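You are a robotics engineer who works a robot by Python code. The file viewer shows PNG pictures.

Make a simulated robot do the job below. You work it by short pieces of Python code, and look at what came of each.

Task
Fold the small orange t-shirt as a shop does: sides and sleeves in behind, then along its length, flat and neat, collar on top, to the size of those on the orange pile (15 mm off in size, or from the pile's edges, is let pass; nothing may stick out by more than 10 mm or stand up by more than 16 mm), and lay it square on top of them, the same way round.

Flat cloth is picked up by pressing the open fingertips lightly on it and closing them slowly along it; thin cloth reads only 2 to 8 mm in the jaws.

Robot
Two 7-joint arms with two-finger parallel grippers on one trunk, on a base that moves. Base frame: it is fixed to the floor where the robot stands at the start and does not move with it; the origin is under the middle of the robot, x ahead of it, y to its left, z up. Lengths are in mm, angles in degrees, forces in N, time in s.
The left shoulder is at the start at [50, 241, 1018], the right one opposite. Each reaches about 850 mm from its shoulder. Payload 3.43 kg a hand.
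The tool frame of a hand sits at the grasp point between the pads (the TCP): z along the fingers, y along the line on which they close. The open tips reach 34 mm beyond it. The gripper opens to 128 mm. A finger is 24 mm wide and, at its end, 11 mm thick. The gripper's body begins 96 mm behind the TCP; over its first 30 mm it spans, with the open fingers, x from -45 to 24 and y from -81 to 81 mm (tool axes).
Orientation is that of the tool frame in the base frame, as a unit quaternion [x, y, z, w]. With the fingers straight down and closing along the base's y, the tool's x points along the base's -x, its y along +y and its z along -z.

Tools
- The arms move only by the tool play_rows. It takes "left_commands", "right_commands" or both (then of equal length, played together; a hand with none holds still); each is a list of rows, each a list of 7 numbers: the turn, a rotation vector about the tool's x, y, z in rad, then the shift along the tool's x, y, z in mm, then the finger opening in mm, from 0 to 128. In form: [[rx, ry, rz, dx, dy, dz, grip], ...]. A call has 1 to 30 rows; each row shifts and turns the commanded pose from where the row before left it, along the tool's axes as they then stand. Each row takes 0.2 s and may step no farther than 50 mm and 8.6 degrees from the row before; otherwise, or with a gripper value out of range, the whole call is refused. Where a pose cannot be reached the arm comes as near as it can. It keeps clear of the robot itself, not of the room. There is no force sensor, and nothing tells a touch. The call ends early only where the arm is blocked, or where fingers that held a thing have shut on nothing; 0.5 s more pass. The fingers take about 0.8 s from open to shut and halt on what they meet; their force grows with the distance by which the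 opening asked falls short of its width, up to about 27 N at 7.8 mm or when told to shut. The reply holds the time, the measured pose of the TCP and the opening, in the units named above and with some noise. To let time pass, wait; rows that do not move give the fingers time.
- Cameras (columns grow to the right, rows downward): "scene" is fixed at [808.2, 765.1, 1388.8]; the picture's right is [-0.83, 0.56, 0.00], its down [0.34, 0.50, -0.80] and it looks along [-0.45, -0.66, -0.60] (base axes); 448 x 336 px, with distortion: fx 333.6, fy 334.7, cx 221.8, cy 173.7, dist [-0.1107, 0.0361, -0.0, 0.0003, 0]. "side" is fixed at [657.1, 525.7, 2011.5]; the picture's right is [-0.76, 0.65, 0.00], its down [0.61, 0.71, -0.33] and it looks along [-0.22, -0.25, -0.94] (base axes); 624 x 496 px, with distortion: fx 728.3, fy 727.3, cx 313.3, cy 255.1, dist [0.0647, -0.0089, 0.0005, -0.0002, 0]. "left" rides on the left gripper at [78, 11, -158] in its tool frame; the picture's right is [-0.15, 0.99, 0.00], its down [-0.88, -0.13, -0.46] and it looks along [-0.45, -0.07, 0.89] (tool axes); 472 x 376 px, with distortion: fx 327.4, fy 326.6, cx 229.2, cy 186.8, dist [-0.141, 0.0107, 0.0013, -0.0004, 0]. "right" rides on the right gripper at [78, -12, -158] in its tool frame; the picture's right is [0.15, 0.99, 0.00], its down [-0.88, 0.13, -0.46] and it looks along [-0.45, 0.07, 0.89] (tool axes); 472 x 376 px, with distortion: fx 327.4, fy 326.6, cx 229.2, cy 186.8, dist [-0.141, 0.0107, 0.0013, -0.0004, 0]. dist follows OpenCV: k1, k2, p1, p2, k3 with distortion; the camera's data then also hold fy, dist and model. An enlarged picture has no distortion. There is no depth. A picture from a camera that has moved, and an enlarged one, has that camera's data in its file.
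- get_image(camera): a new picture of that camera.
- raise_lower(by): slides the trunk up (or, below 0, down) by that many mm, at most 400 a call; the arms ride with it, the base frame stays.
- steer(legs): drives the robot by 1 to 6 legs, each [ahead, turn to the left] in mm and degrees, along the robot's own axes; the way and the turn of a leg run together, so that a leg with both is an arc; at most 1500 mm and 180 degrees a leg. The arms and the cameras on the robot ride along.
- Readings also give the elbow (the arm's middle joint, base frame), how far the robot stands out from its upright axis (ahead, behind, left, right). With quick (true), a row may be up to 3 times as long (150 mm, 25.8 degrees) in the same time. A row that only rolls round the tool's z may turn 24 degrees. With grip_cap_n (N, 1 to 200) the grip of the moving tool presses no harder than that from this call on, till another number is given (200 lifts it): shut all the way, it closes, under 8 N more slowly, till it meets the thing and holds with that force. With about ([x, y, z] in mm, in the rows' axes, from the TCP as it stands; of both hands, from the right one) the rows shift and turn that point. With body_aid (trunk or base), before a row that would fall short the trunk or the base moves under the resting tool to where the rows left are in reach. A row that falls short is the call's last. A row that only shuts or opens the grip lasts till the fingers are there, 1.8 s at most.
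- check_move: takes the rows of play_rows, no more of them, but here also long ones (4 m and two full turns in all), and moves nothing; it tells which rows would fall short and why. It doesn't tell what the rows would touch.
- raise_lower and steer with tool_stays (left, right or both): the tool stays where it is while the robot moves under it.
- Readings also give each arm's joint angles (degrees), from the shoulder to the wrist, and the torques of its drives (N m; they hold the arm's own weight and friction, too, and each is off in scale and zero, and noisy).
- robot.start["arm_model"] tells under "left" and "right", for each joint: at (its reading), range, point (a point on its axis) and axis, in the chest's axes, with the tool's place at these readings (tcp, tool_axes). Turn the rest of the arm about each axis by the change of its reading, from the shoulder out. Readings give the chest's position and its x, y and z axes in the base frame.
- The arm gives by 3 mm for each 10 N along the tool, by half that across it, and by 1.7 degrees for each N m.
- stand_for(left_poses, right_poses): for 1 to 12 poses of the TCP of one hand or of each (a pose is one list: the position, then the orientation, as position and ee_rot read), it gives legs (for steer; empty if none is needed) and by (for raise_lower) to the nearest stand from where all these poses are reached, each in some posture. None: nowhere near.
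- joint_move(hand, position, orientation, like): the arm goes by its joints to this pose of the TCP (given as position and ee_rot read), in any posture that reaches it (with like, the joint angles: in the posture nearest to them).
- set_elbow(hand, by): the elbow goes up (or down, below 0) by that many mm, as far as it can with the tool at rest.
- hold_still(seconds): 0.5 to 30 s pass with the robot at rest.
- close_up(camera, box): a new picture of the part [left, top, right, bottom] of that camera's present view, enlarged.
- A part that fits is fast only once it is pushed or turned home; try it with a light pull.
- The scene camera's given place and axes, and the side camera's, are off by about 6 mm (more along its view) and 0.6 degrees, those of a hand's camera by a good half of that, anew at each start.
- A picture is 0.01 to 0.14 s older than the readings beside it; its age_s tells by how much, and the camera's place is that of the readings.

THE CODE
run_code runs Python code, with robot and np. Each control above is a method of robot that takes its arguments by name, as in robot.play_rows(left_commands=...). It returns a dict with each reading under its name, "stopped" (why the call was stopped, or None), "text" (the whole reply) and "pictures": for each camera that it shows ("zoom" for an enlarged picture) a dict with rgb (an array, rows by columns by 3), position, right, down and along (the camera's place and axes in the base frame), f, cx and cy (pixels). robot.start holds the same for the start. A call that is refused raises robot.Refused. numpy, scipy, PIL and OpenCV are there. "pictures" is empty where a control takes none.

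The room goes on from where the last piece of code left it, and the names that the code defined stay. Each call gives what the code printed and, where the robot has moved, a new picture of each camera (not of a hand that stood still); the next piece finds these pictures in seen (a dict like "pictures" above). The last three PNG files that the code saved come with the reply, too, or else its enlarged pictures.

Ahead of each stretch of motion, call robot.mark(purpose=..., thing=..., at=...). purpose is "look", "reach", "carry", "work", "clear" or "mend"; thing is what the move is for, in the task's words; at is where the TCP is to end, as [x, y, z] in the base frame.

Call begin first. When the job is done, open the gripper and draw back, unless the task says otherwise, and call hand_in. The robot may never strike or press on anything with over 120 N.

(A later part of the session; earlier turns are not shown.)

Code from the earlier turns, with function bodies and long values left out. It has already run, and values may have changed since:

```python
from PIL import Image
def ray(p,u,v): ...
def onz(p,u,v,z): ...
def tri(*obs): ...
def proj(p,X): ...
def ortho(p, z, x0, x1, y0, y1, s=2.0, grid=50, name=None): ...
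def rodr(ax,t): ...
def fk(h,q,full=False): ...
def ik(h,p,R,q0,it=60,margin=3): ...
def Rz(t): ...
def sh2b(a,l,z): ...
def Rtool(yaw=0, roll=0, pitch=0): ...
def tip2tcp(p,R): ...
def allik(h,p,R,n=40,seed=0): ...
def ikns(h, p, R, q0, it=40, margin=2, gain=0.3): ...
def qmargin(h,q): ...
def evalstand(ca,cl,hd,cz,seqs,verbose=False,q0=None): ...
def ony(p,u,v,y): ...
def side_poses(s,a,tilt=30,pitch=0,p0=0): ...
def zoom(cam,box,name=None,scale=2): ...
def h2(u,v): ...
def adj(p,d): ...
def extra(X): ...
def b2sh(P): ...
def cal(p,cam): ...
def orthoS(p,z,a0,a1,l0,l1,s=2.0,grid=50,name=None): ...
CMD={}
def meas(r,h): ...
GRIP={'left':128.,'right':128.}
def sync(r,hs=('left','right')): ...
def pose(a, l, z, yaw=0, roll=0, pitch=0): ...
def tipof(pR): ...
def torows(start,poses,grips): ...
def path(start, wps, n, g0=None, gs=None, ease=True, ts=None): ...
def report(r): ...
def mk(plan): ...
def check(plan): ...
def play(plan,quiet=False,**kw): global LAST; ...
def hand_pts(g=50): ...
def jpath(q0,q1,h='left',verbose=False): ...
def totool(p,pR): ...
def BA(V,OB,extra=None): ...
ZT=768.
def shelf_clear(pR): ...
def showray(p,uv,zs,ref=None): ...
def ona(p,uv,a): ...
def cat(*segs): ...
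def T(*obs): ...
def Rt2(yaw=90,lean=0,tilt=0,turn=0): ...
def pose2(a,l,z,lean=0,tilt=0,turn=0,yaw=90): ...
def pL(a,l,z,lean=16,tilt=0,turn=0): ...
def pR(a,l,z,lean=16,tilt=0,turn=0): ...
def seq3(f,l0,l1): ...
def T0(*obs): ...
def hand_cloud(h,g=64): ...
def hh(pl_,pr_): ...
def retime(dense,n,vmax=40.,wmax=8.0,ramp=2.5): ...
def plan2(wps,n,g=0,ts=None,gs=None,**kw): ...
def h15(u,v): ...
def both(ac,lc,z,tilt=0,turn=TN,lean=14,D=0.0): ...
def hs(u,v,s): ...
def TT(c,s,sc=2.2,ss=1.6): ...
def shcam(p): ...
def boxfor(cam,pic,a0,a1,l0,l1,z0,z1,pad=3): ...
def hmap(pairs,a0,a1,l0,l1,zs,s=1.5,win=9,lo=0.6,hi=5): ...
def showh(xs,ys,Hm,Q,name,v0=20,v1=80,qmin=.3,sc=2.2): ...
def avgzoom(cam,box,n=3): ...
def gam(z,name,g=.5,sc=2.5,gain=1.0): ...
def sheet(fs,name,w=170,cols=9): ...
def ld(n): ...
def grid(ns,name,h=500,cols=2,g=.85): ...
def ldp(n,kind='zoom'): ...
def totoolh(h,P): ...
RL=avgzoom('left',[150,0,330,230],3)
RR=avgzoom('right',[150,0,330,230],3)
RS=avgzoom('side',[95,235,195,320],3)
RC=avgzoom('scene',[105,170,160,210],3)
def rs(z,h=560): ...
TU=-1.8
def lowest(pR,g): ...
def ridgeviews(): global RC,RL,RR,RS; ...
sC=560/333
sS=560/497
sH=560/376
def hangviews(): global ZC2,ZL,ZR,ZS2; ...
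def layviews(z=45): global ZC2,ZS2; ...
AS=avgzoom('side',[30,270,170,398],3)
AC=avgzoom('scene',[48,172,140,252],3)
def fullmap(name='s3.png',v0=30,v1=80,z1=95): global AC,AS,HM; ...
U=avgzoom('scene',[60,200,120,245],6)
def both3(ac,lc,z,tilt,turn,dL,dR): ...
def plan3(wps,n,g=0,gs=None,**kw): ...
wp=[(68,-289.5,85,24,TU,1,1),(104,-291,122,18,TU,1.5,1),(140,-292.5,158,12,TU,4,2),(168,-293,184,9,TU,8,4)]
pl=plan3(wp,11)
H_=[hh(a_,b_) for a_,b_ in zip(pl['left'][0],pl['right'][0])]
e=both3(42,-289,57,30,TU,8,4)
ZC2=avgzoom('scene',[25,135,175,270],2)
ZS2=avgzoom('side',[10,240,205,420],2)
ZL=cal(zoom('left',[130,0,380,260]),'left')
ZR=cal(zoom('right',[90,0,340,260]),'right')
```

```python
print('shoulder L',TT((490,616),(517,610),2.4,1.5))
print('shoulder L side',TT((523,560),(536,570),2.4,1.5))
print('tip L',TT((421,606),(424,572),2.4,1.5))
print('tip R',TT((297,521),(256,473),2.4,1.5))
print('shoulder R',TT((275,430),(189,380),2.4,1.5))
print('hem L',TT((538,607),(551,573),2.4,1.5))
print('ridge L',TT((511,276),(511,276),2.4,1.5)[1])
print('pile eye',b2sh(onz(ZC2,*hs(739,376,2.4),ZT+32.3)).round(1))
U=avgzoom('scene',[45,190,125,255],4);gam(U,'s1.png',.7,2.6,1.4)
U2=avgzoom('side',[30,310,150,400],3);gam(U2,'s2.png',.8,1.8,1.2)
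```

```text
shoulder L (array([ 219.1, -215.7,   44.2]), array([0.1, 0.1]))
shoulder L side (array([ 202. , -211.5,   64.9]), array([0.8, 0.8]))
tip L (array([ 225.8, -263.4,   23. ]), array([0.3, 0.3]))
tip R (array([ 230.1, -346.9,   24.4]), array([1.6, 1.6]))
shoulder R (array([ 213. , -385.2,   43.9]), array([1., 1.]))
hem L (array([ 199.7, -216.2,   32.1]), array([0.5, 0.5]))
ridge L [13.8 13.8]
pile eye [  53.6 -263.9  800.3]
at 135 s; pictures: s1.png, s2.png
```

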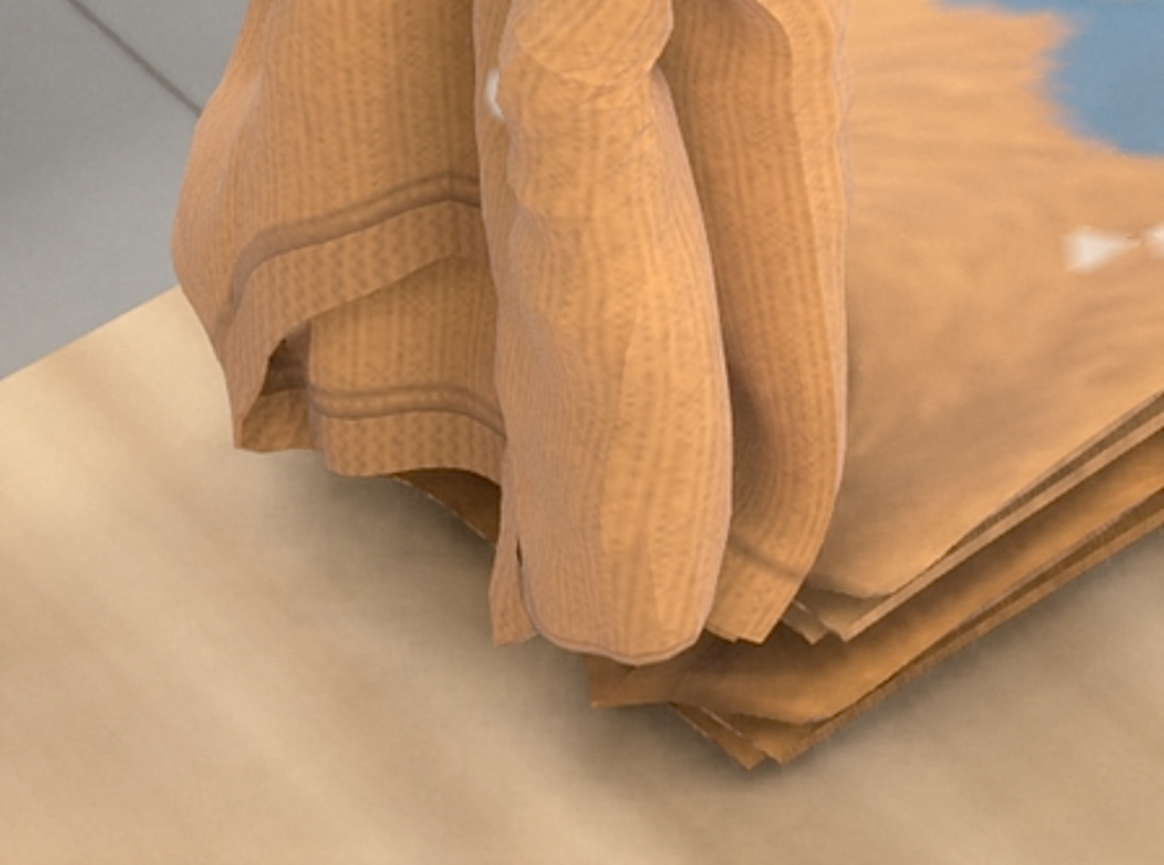

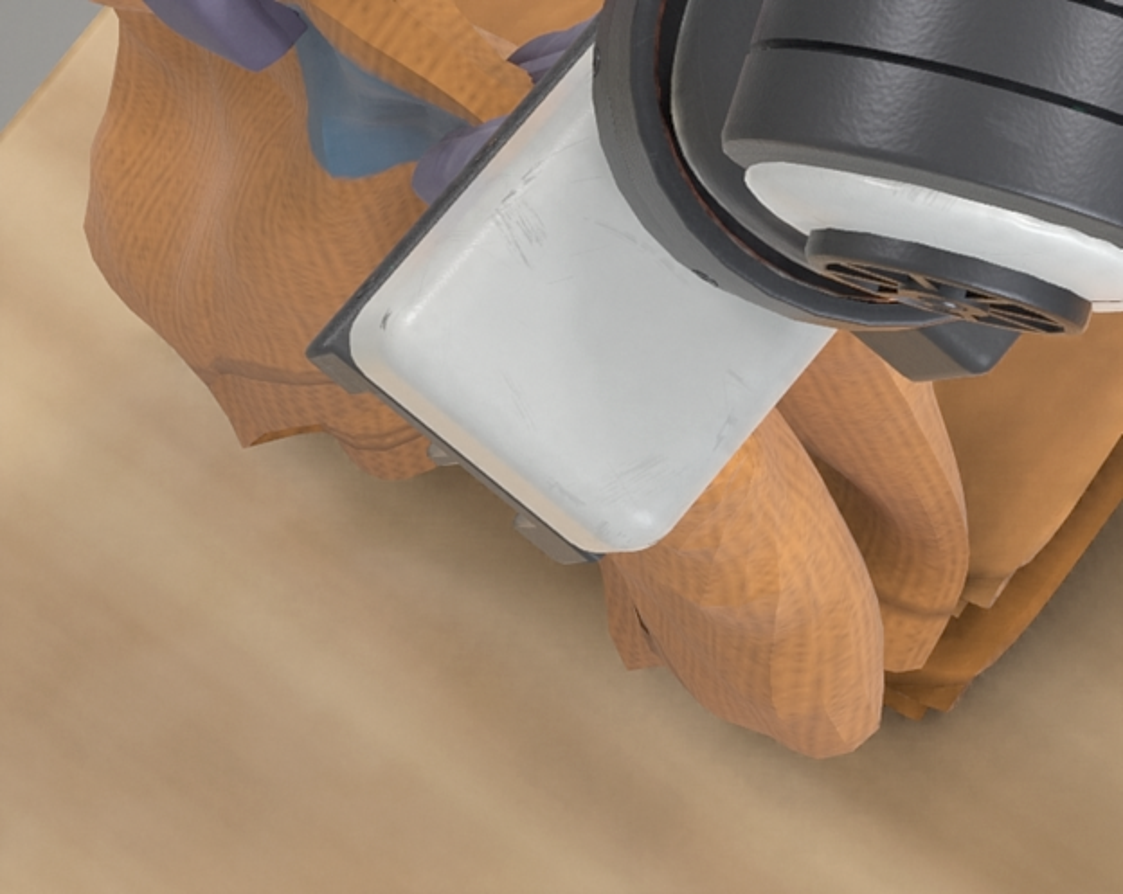

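```python
wp=[(138,-290,161,13,TU,9,5),(105,-288.5,129,18,TU,9,5),(77,-288,96,23,TU,9,5),(55,-288,70,27.5,TU,9,5),(41.5,-288.5,57,30,TU,9,5)]
pl=plan3(wp,12)
rr=check(pl);H_=[hh(a_,b_) for a_,b_ in zip(pl['left'][0],pl['right'][0])];print(H_)
if 'every row is in reach' in rr['text'] and min(H_)>=24:
    robot.mark(purpose='carry',thing='small orange t-shirt',at=[float(x) for x in pl['right'][0][-1][0].round()])
    r=play(pl);layviews(52);fullmap()
```

```text
left_commands 12 max step 21.3 2.5
right_commands 12 max step 21.4 2.5
every row is in reach
[29, 29, 29, 29, 29, 29, 29, 29, 29, 29, 29, 29]
left tip [  41.9 -264.3   55.9] err [-0.2  0.4 -0.5] rot [-0.   0.3  0. ] gap 7.7 q [  67.   22. -104.  117. -158.   60.   19.] tq [9.92, -1.69, 9.09, 3.4, -0.41, -0.45, 0.0]
right tip [  40.8 -314.7   56.6] err [ 0.2 -0.2 -0.8] rot [-0.1  0.1  0.1] gap 7.5 q [  81.   66. -118.  129. -145.   31.  -11.] tq [8.42, 0.65, 4.63, 1.73, -0.06, -0.5, -0.03]
clock 137.5 stopped None chest [209.1, 62.1, 1198.8] [206.0, 61.2, 13.5]
at 141 s; pictures: scene, right, left, side, s1.png, s2.png, s3.png
```

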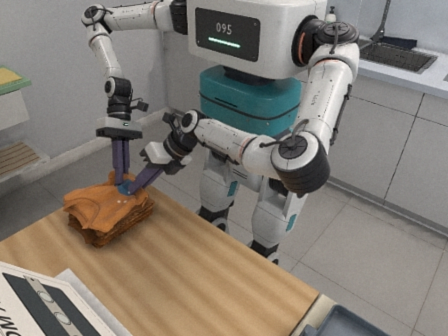

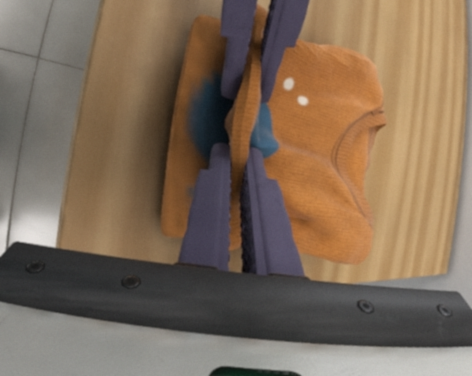

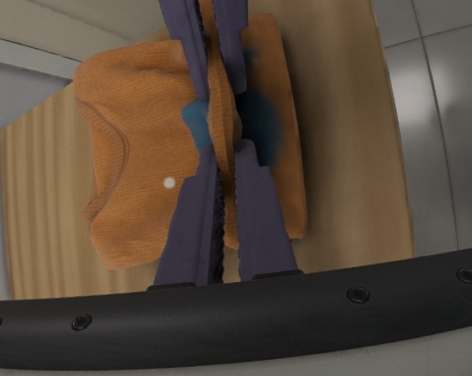

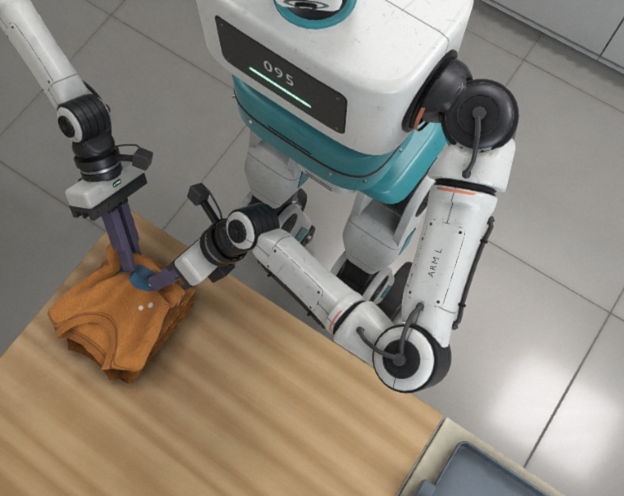

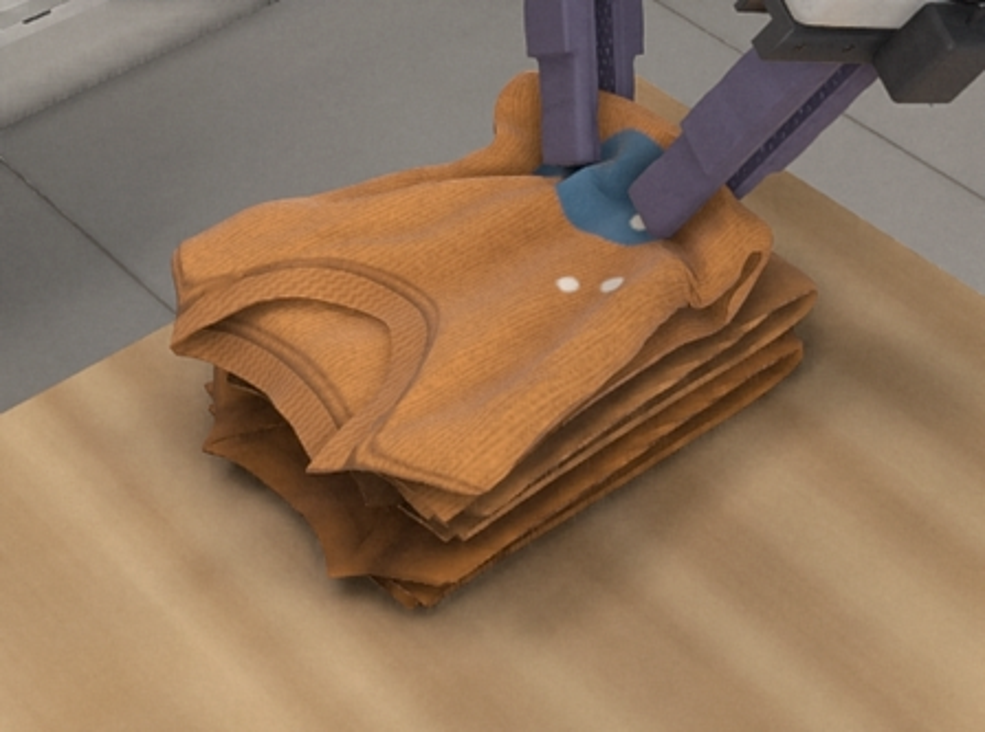

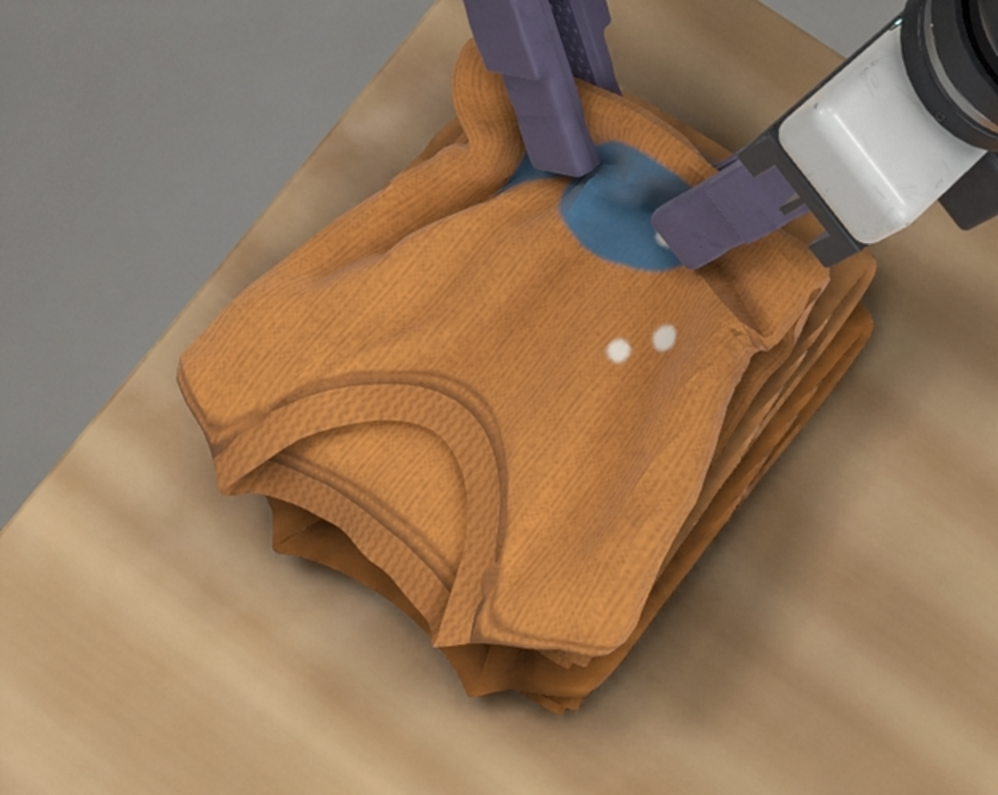

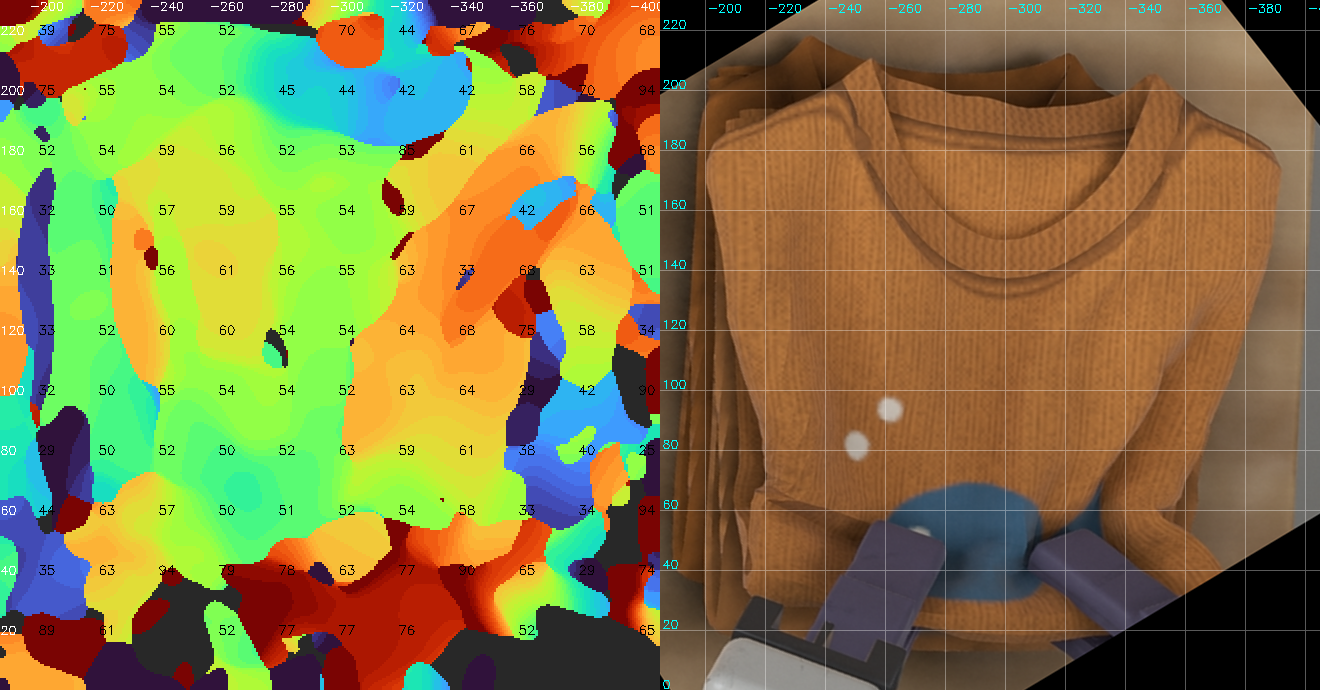

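```python
for h in('left','right'):print(h,tipof(CMD[h]).round(1),GRIP[h])
print('ridge L',TT((755,255),(820,283)),'shoulder L',TT((482,493),(622,648)),'shoulder R',TT((178,248),(180,365)))
bL,bR=both3(43.5,-289,67,23,TU,0,0)
L1=pL(44.4,-259,58,22,22,TU);L2_=pL(45,-237,55,21,22,TU)
lp=cat(path(CMD['left'],[bL],4,0),([bL],[14]),path(bL,[L1],2,14,[34],ease=False),path(L1,[L2_],3,34,[34]))
n=len(lp[0]);rp=path(CMD['right'],[bR],4,0);rp=(rp[0]+[bR]*(n-4),[0]*n)
pl={'left':lp,'right':rp}
rr=check(pl);H_=[hh(a_,b_) for a_,b_ in zip(lp[0],rp[0])];print(H_,[lowest(p,max(g,7)) for p,g in zip(*lp)][-2:])
if 'every row is in reach' in rr['text'] and min(H_)>=24:
    robot.mark(purpose='mend',thing='small orange t-shirt',at=[float(x) for x in L2_[0].round()])
    r=play(pl);ridgeviews()
```

```text
left [  42.2 -264.7   56.5] 0.0
right [  40.7 -314.4   57.5] 0.0
ridge L (array([  38.6, -215.5,   56.5]), array([1.4, 1.4])) shoulder L (array([ 178.3, -201.7,   49.8]), array([0.3, 0.3])) shoulder R (array([ 177.2, -387.1,   61.7]), array([0.6, 0.6]))
left_commands 10 max step 11.7 4.2
right_commands 10 max step 5.1 3.2
every row is in reach
[30, 32, 34, 33, 33, 34, 36, 40, 50, 54] [array([  20.9, -230.1,   41.2]), array([  21. , -225. ,   40.5])]
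left tip [  44.5 -236.9   53.8] err [-0.4  0.2 -1.2] rot [-0.2  0.3 -0. ] gap 33.9 q [  72.   20. -101.  115. -139.   67.   15.] tq [10.15, -0.61, 9.22, 2.98, -0.43, -0.18, 0.08]
right tip [  42.6 -318.4   66.6] err [-0.1 -0.9 -0.9] rot [-0.  -0.2  0.2] gap 7.5 q [  90.   61. -120.  129. -129.   39.  -14.] tq [8.99, -0.54, 5.13, 1.18, -0.12, -0.3, 0.04]
clock 148.5 stopped None chest [209.1, 62.2, 1197.8] [205.9, 61.2, 13.5]
at 149 s; pictures: scene, right, left, side, s1.png, s2.png
```

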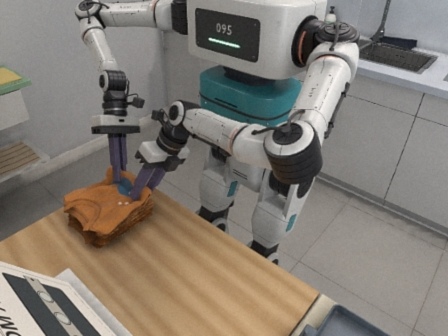

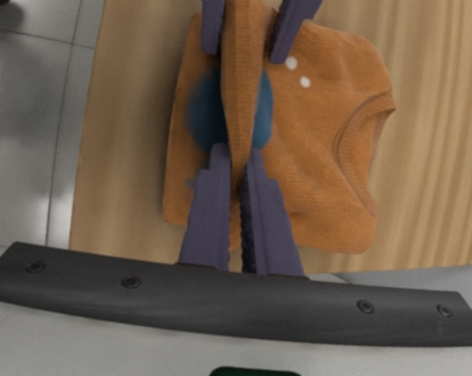

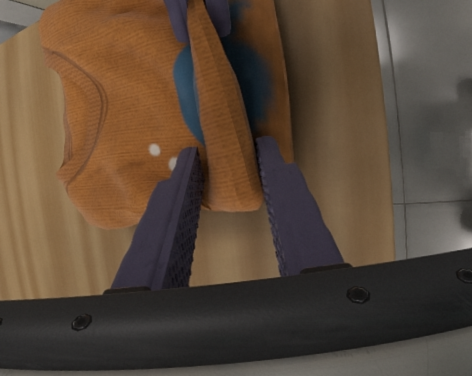

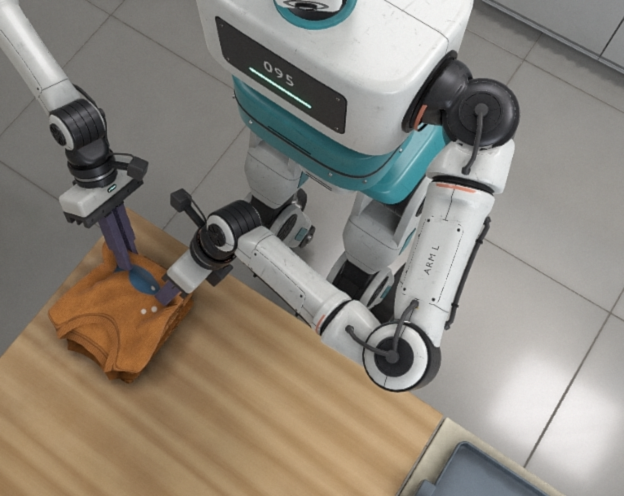

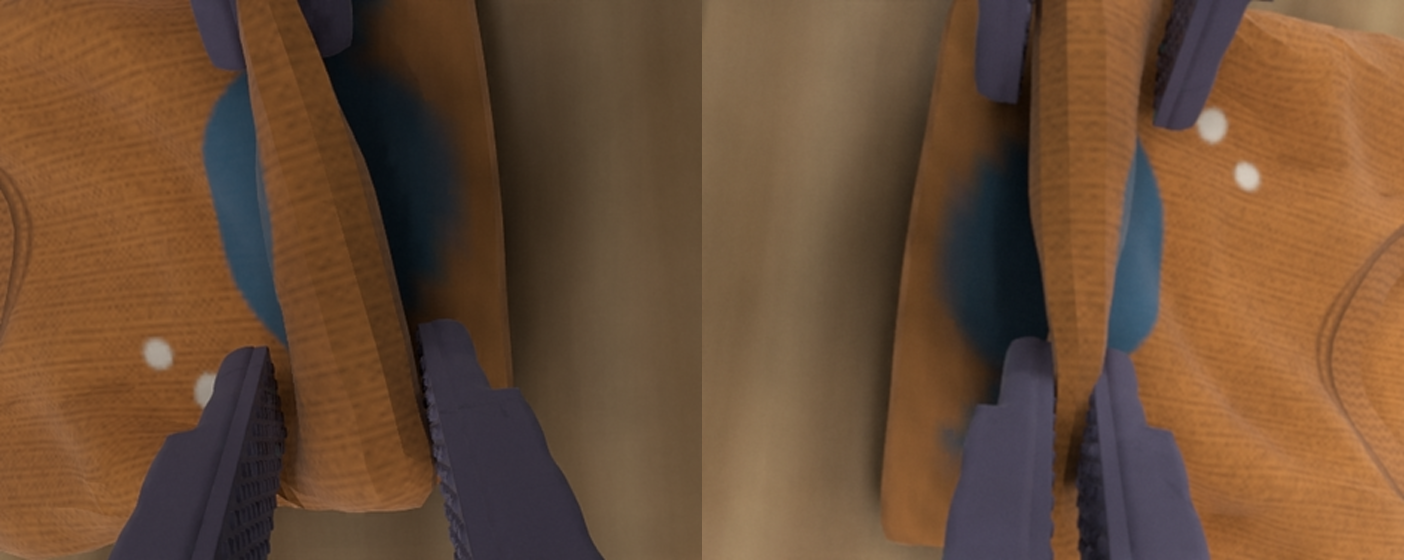

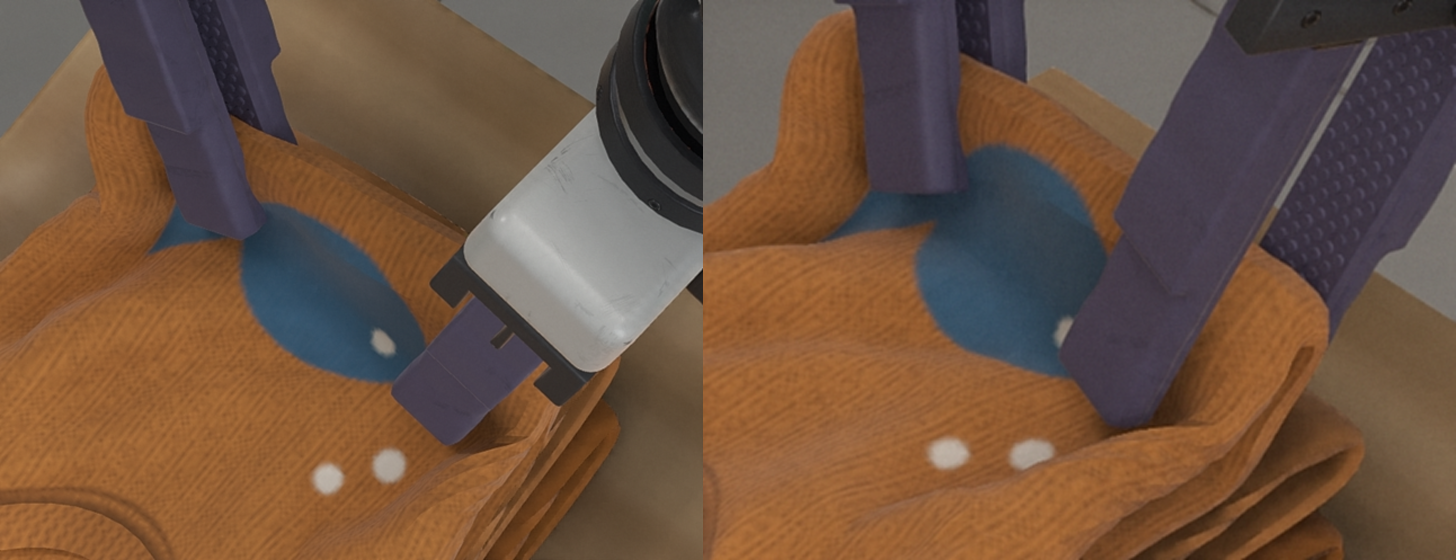

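```python
print(tipof(CMD['left']).round(1), GRIP)
L3=pL(44.5,-237.5,58.5,21,22,TU)
lp=cat(path(CMD['left'],[L3],2,34,[28],ease=False),([L3]*3,[21,14,0]))
pl={'left':lp}
robot.mark(purpose='mend',thing='small orange t-shirt',at=[float(x) for x in L3[0].round()])
r=play(pl);ridgeviews()
```

```text
[  45. -237.   55.] {'left': np.float64(34.0), 'right': 0}
left tip [  43.7 -237.6   57.5] err [-0.8 -0.1 -1. ] rot [ 0.1 -0.  -0.1] gap 8.2 q [  72.   19. -100.  116. -139.   68.   15.] tq [10.38, -0.41, 9.33, 2.9, -0.39, -0.31, 0.03]
right tip [  42.6 -318.4   66.7] err [-0.1 -0.9 -0.8] rot [-0.  -0.2  0.2] gap 7.5 q [  90.   61. -120.  129. -129.   39.  -14.] tq [9.02, -0.38, 5.24, 1.13, -0.14, -0.37, 0.02]
clock 150.7 stopped None chest [209.1, 62.1, 1197.8] [205.9, 61.2, 13.5]
at 151 s; pictures: scene, left, side, s1.png, s2.png
```

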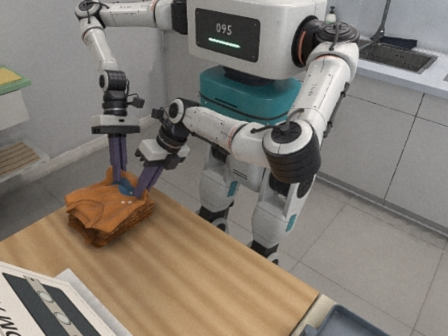

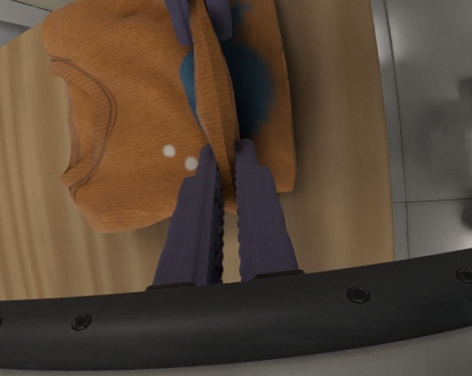

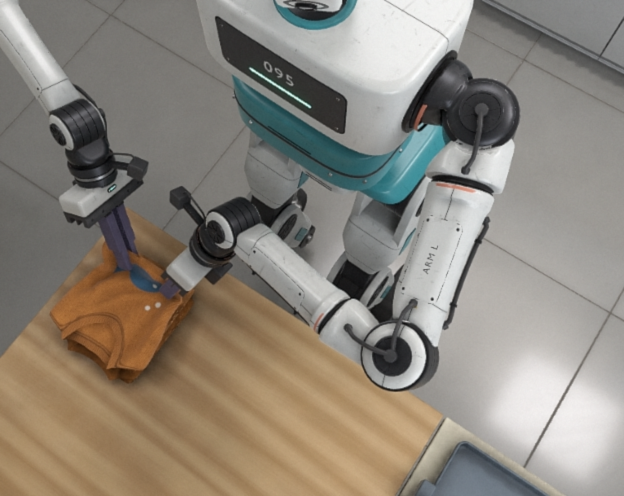

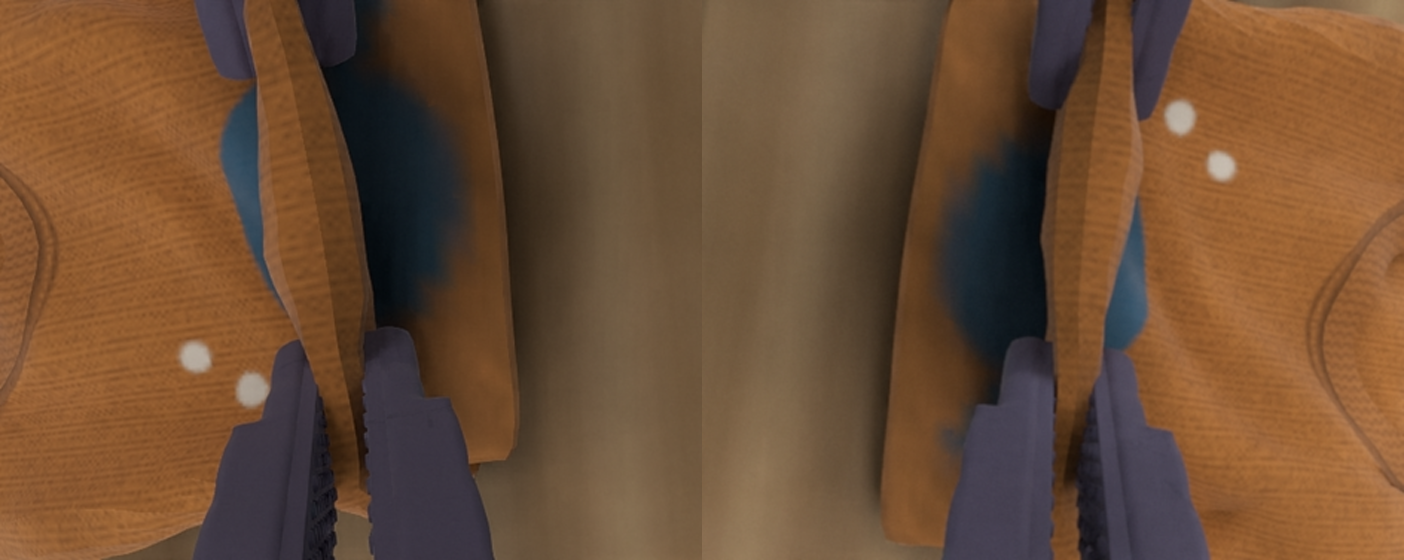

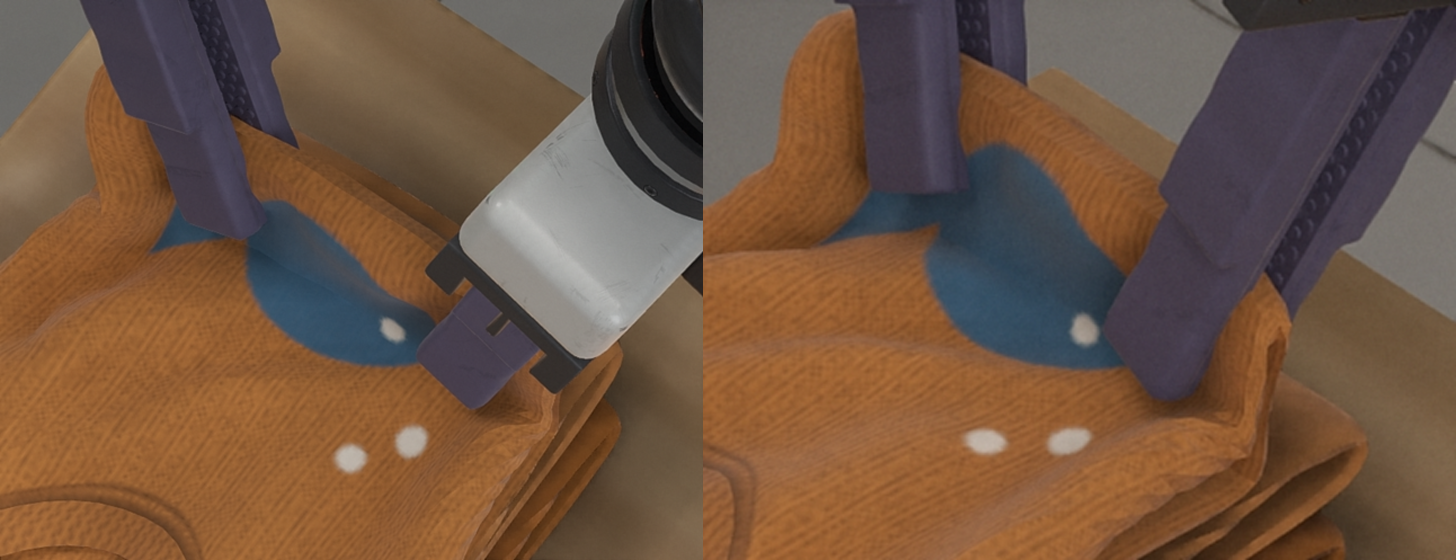

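```python
P,e=T0((RC,*hs(1275-703,290,sC)),(RL,*hs(355,505,sH)));print('ridge left end',P,e,totoolh('left',P))
print('bub2',T0((RC,*hs(985-703,441,sC)),(RS,*hs(350,458,sS))),'eye',T0((RC,*hs(1084-703,329,sC)),(RS,*hs(392,330,sS))))
P,e=T0((RC,*hs(835-703,15,sC)),(RS,*hs(100,70,sS)));print('ridge right end',P,e)
r0=CMD['right'];R1_=pR(42,-320,61,22,22,TU);R2_=pR(41.3,-343,57,21,22,TU)
rp=cat(([r0],[14]),path(r0,[R1_],2,14,[36],ease=False),path(R1_,[R2_],3,36,[36]))
L4=pL(45.5,-237.5,63,21,22,TU);lp=cat(([CMD['left']],[0]),path(CMD['left'],[L4],5,0))
pl={'left':lp,'right':rp};rr=check(pl);H_=[hh(a_,b_) for a_,b_ in zip(lp[0],rp[0])];print(H_,[lowest(p,g) for p,g in zip(*rp)][-2:])
if 'every row is in reach' in rr['text'] and min(H_)>=24:
    robot.mark(purpose='mend',thing='small orange t-shirt',at=[float(x) for x in R2_[0].round()])
    r=play(pl);ridgeviews()
```

```text
ridge left end [  35.9 -211.4   83. ] [0.2 0.2] [-14.7  -0.4 -33.8]
bub2 (array([  87.9, -252.7,   52.7]), array([0.1, 0.1])) eye (array([  50.6, -263.9,   54.2]), array([0.2, 0.2]))
ridge right end [  33.  -369.6   84.5] [0.9 0.9]
left_commands 6 max step 1.6 0.0
right_commands 6 max step 12.3 0.5
every row is in reach
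[53, 54, 55, 60, 70, 75] [array([  15.9, -348.1,   43. ]), array([  15.7, -353.4,   42.1])]
left tip [  45.3 -237.8   61.6] err [-0.2 -0.3 -1.4] rot [ 0.1 -0.  -0.1] gap 8.2 q [  73.   19. -100.  116. -138.   68.   15.] tq [10.41, -1.03, 9.48, 2.84, -0.42, -0.28, 0.04]
right tip [  40.8 -343.8   56. ] err [-0.7 -0.7 -1. ] rot [-0.1 -0.2 -0.3] gap 35.6 q [  91.   64. -122.  127. -126.   38.  -19.] tq [8.24, -0.85, 5.38, 0.78, -0.18, -0.44, 0.1]
clock 153.0 stopped None chest [209.0, 62.1, 1197.8] [205.9, 61.2, 13.5]
at 153 s; pictures: scene, right, left, side, s1.png, s2.png
```

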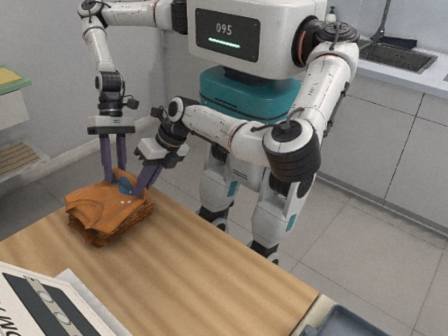

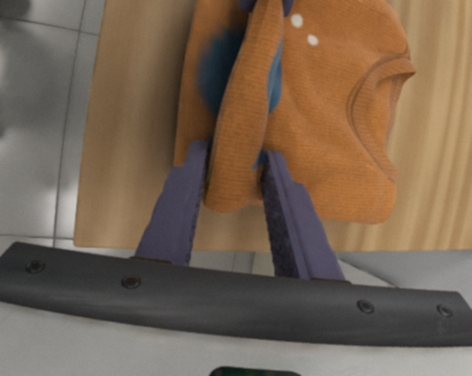

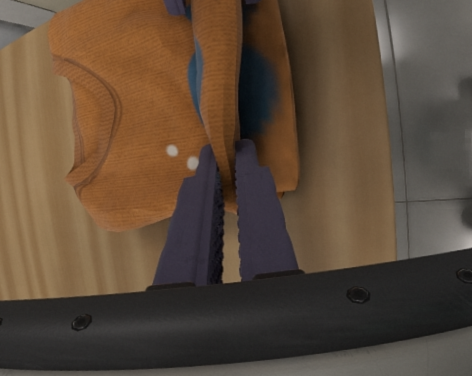

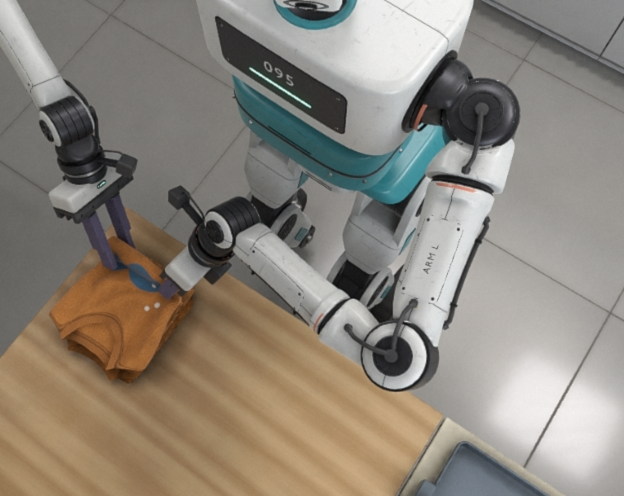

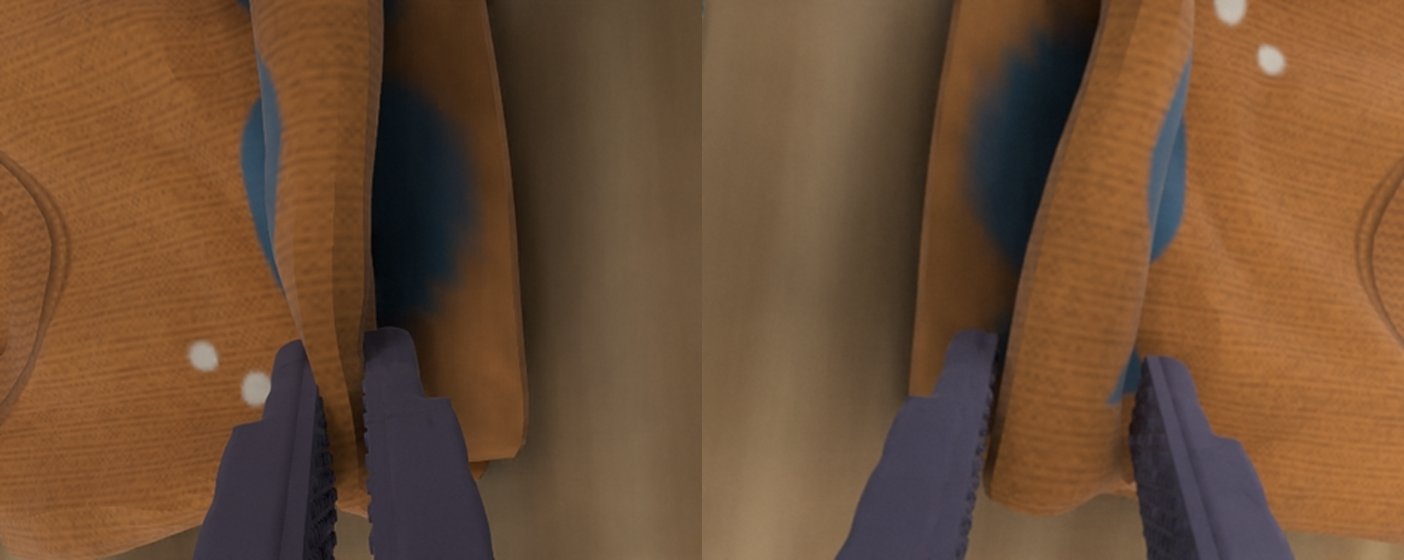

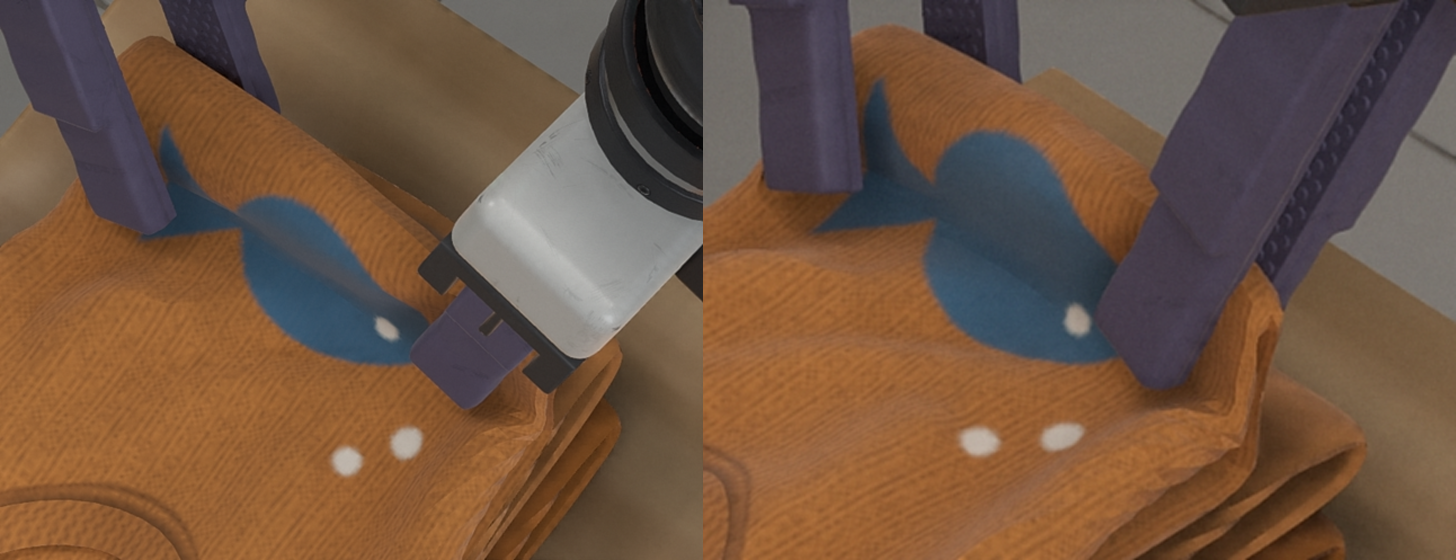

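```python
P,e=T0((RC,*hs(888-703,27,sC)),(RS,*hs(155,37,sS)),(RR,*hs(1025-703,510,sH)));print('ridge right end',P,e,totoolh('right',P))
print('tail tips',T0((RC,*hs(880-703,78,sC)),(RS,*hs(165,127,sS))),T0((RC,*hs(814-703,232,sC)),(RS,*hs(138,238,sS))))
R3_=pR(41.8,-343,58.5,21,22,TU)
rp=cat(path(CMD['right'],[R3_],2,36,[28],ease=False),([R3_]*3,[21,14,0]))
pl={'right':rp}
if 24<-totoolh('right',P)[2]<48:
    robot.mark(purpose='mend',thing='small orange t-shirt',at=[float(x) for x in R3_[0].round()])
    r=play(pl);ridgeviews();fullmap()
```

```text
ridge right end [  19.1 -368.9   75.6] [1.6 4.  4.2] [-15.8 -12.9 -33.1]
tail tips (array([  37.7, -346.2,   79.5]), array([0.2, 0.2])) (array([  64.8, -344.7,   51. ]), array([0.3, 0.3]))
left tip [  45.3 -237.8   61.6] err [-0.2 -0.3 -1.4] rot [ 0.1 -0.  -0.1] gap 8.2 q [  73.   19. -100.  116. -138.   68.   15.] tq [10.46, -0.69, 9.47, 2.91, -0.42, -0.33, 0.03]
right tip [  42.3 -343.7   57.9] err [ 0.4 -0.7 -0.6] rot [-0.  -0.1 -0.2] gap 8.1 q [  91.   64. -122.  127. -125.   38.  -20.] tq [8.84, -0.81, 5.22, 1.16, -0.05, -0.33, 0.0]
clock 155.5 stopped None chest [209.1, 62.1, 1197.8] [205.9, 61.2, 13.5]
at 156 s; pictures: scene, right, side, s1.png, s2.png, s3.png
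```

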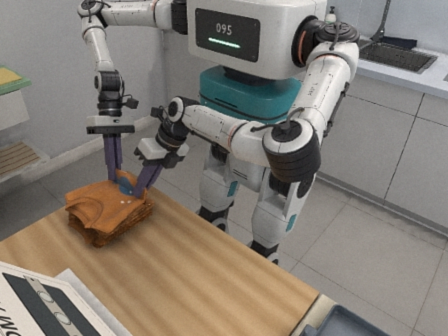

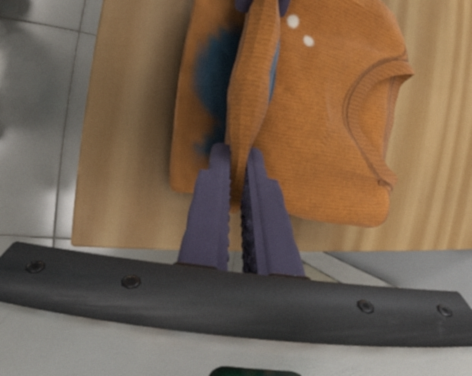

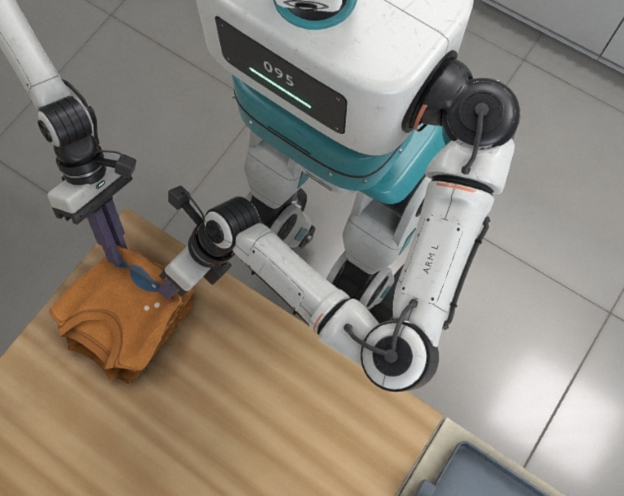

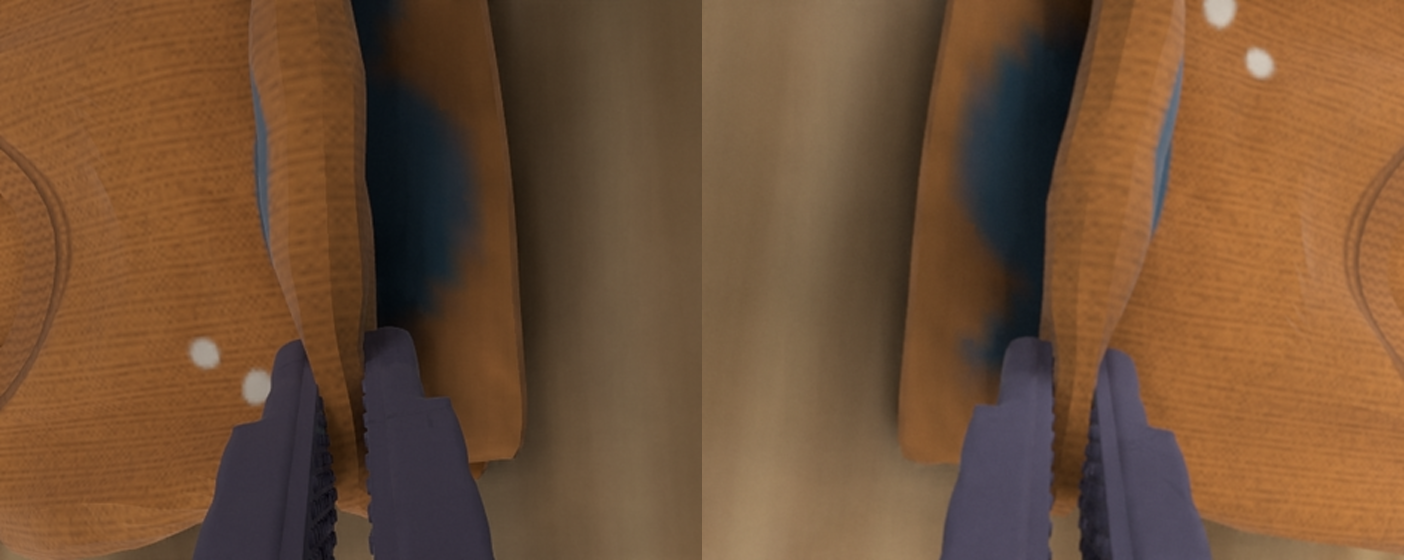

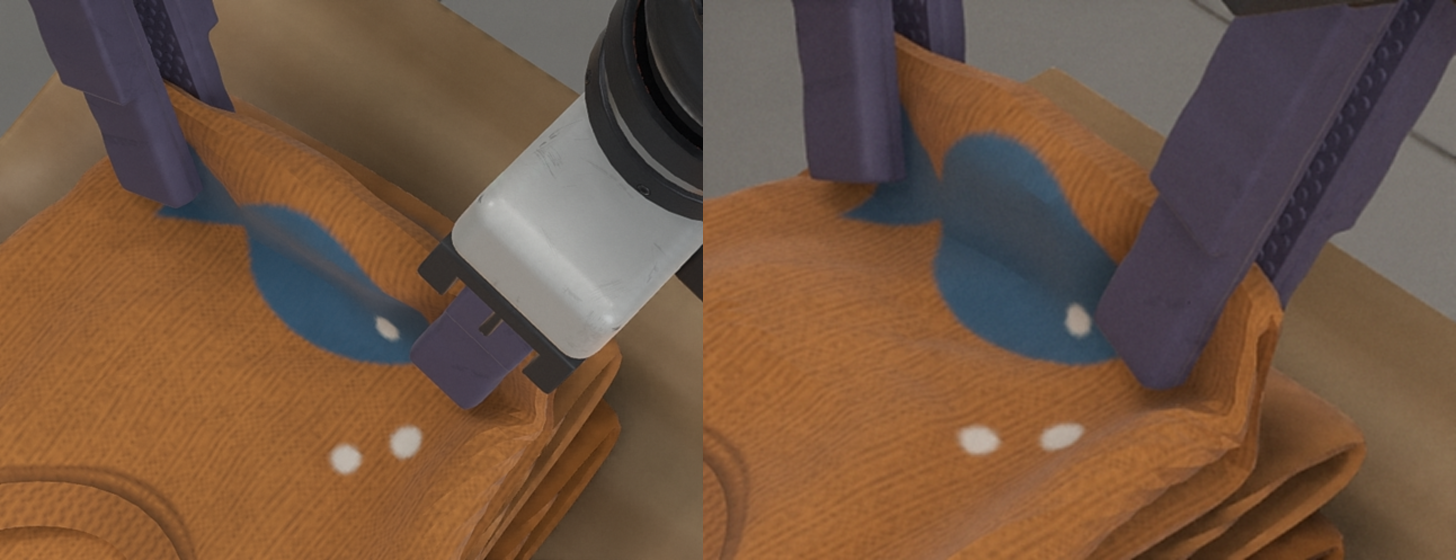

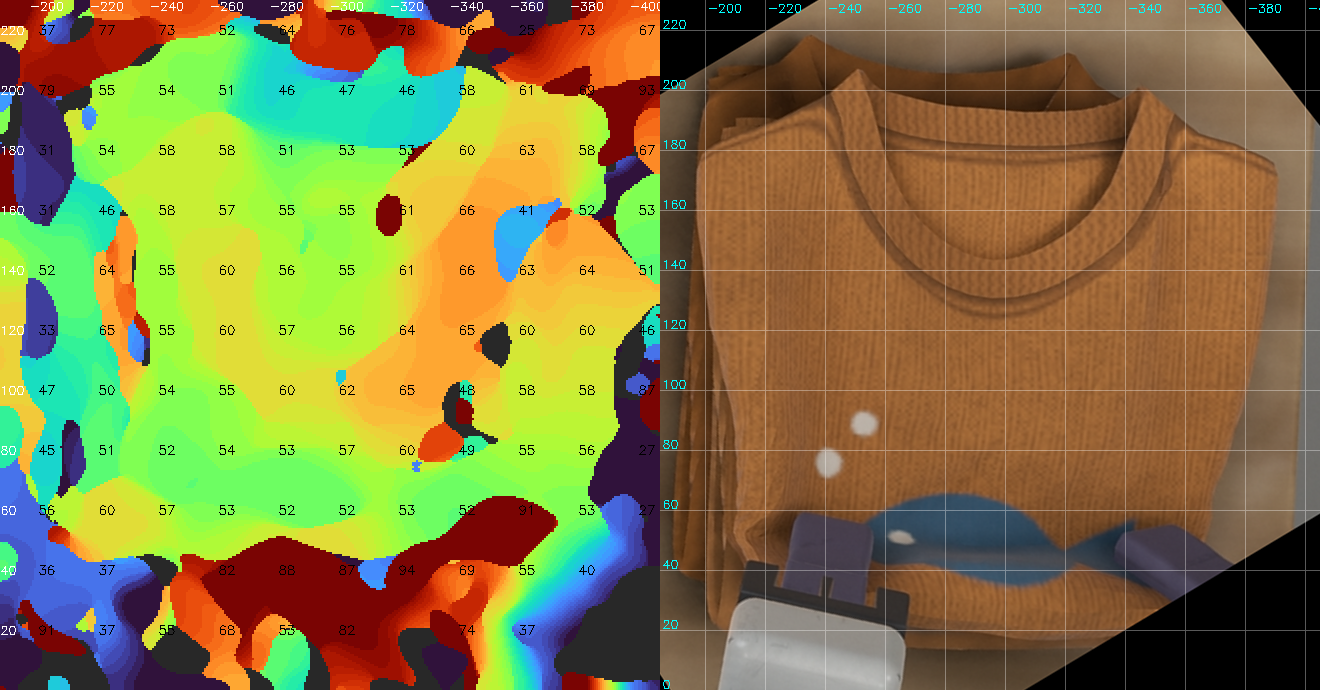

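```python
def both4(ac,lc,z,tilt,turn,D,lean=21,dz=2.2):
    t=np.radians(turn);w=52.8-D
    return pL(ac-np.sin(t)*w,lc+np.cos(t)*w,z+dz,lean,tilt,turn),pR(ac+np.sin(t)*w,lc-np.cos(t)*w,z-dz,lean,tilt,turn)
def plan4(wps,n,g=0,gs=None,**kw):
    B=[both4(*w) for w in wps]
    dense={'left':path(CMD['left'],[b[0] for b in B],400,g,gs,ease=False),'right':path(CMD['right'],[b[1] for b in B],400,g,gs,ease=False)}
    return retime(dense,n,**kw)
wp=[(72,-290.5,88,20,TU,0),(108,-291.5,123,16,TU,0),(146,-292.5,155,12,TU,1),(176,-293,172,9,TU,9),(183,-293,175,8,TU,22)]
pl=plan4(wp,13)
rr=check(pl);H_=[hh(a_,b_) for a_,b_ in zip(pl['left'][0],pl['right'][0])];print(H_)
def halfviews():
    global ZC2,ZS2,ZL,ZR
    ZC2=avgzoom('scene',[25,135,175,270],2);gam(ZC2,'s1.png',.85,2.4,1.1)
    ZS2=avgzoom('side',[10,240,205,420],2);gam(ZS2,'s2.png',.9,1.5,1.1)
    ZL=cal(zoom('left',[130,0,380,260]),'left');ZR=cal(zoom('right',[90,0,340,260]),'right')
    Image.fromarray(np.hstack([rs(ZL),rs(ZR)])).save('s3.png')
if 'every row is in reach' in rr['text'] and min(H_)>=24:
    robot.mark(purpose='mend',thing='small orange t-shirt',at=[float(x) for x in pl['right'][0][-1][0].round()])
    r=play(pl);halfviews()
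```

```text
left_commands 13 max step 19.9 1.6
right_commands 13 max step 20.0 1.6
every row is in reach
[74, 74, 74, 75, 75, 74, 75, 74, 68, 61, 48, 35, 31]
left tip [ 183.5 -262.4  176.2] err [-0.6 -0.  -1. ] rot [-0.2 -0.3 -0.1] gap 8.2 q [ 86.  11. -85.  76. -94.  71. -24.] tq [14.09, -1.02, 10.21, 1.67, -0.01, -0.77, 0.1]
right tip [ 180.9 -324.3  172.1] err [-1.2 -0.5 -0.7] rot [ 0.  -0.2  0.1] gap 8.0 q [ 102.   40. -109.   87.  -68.   60.  -55.] tq [14.85, -0.81, 6.71, -1.04, 0.33, -0.46, 0.08]
clock 158.7 stopped None chest [209.0, 62.2, 1196.3] [205.9, 61.2, 13.5]
at 159 s; pictures: scene, right, left, side, s1.png, s2.png, s3.png
```

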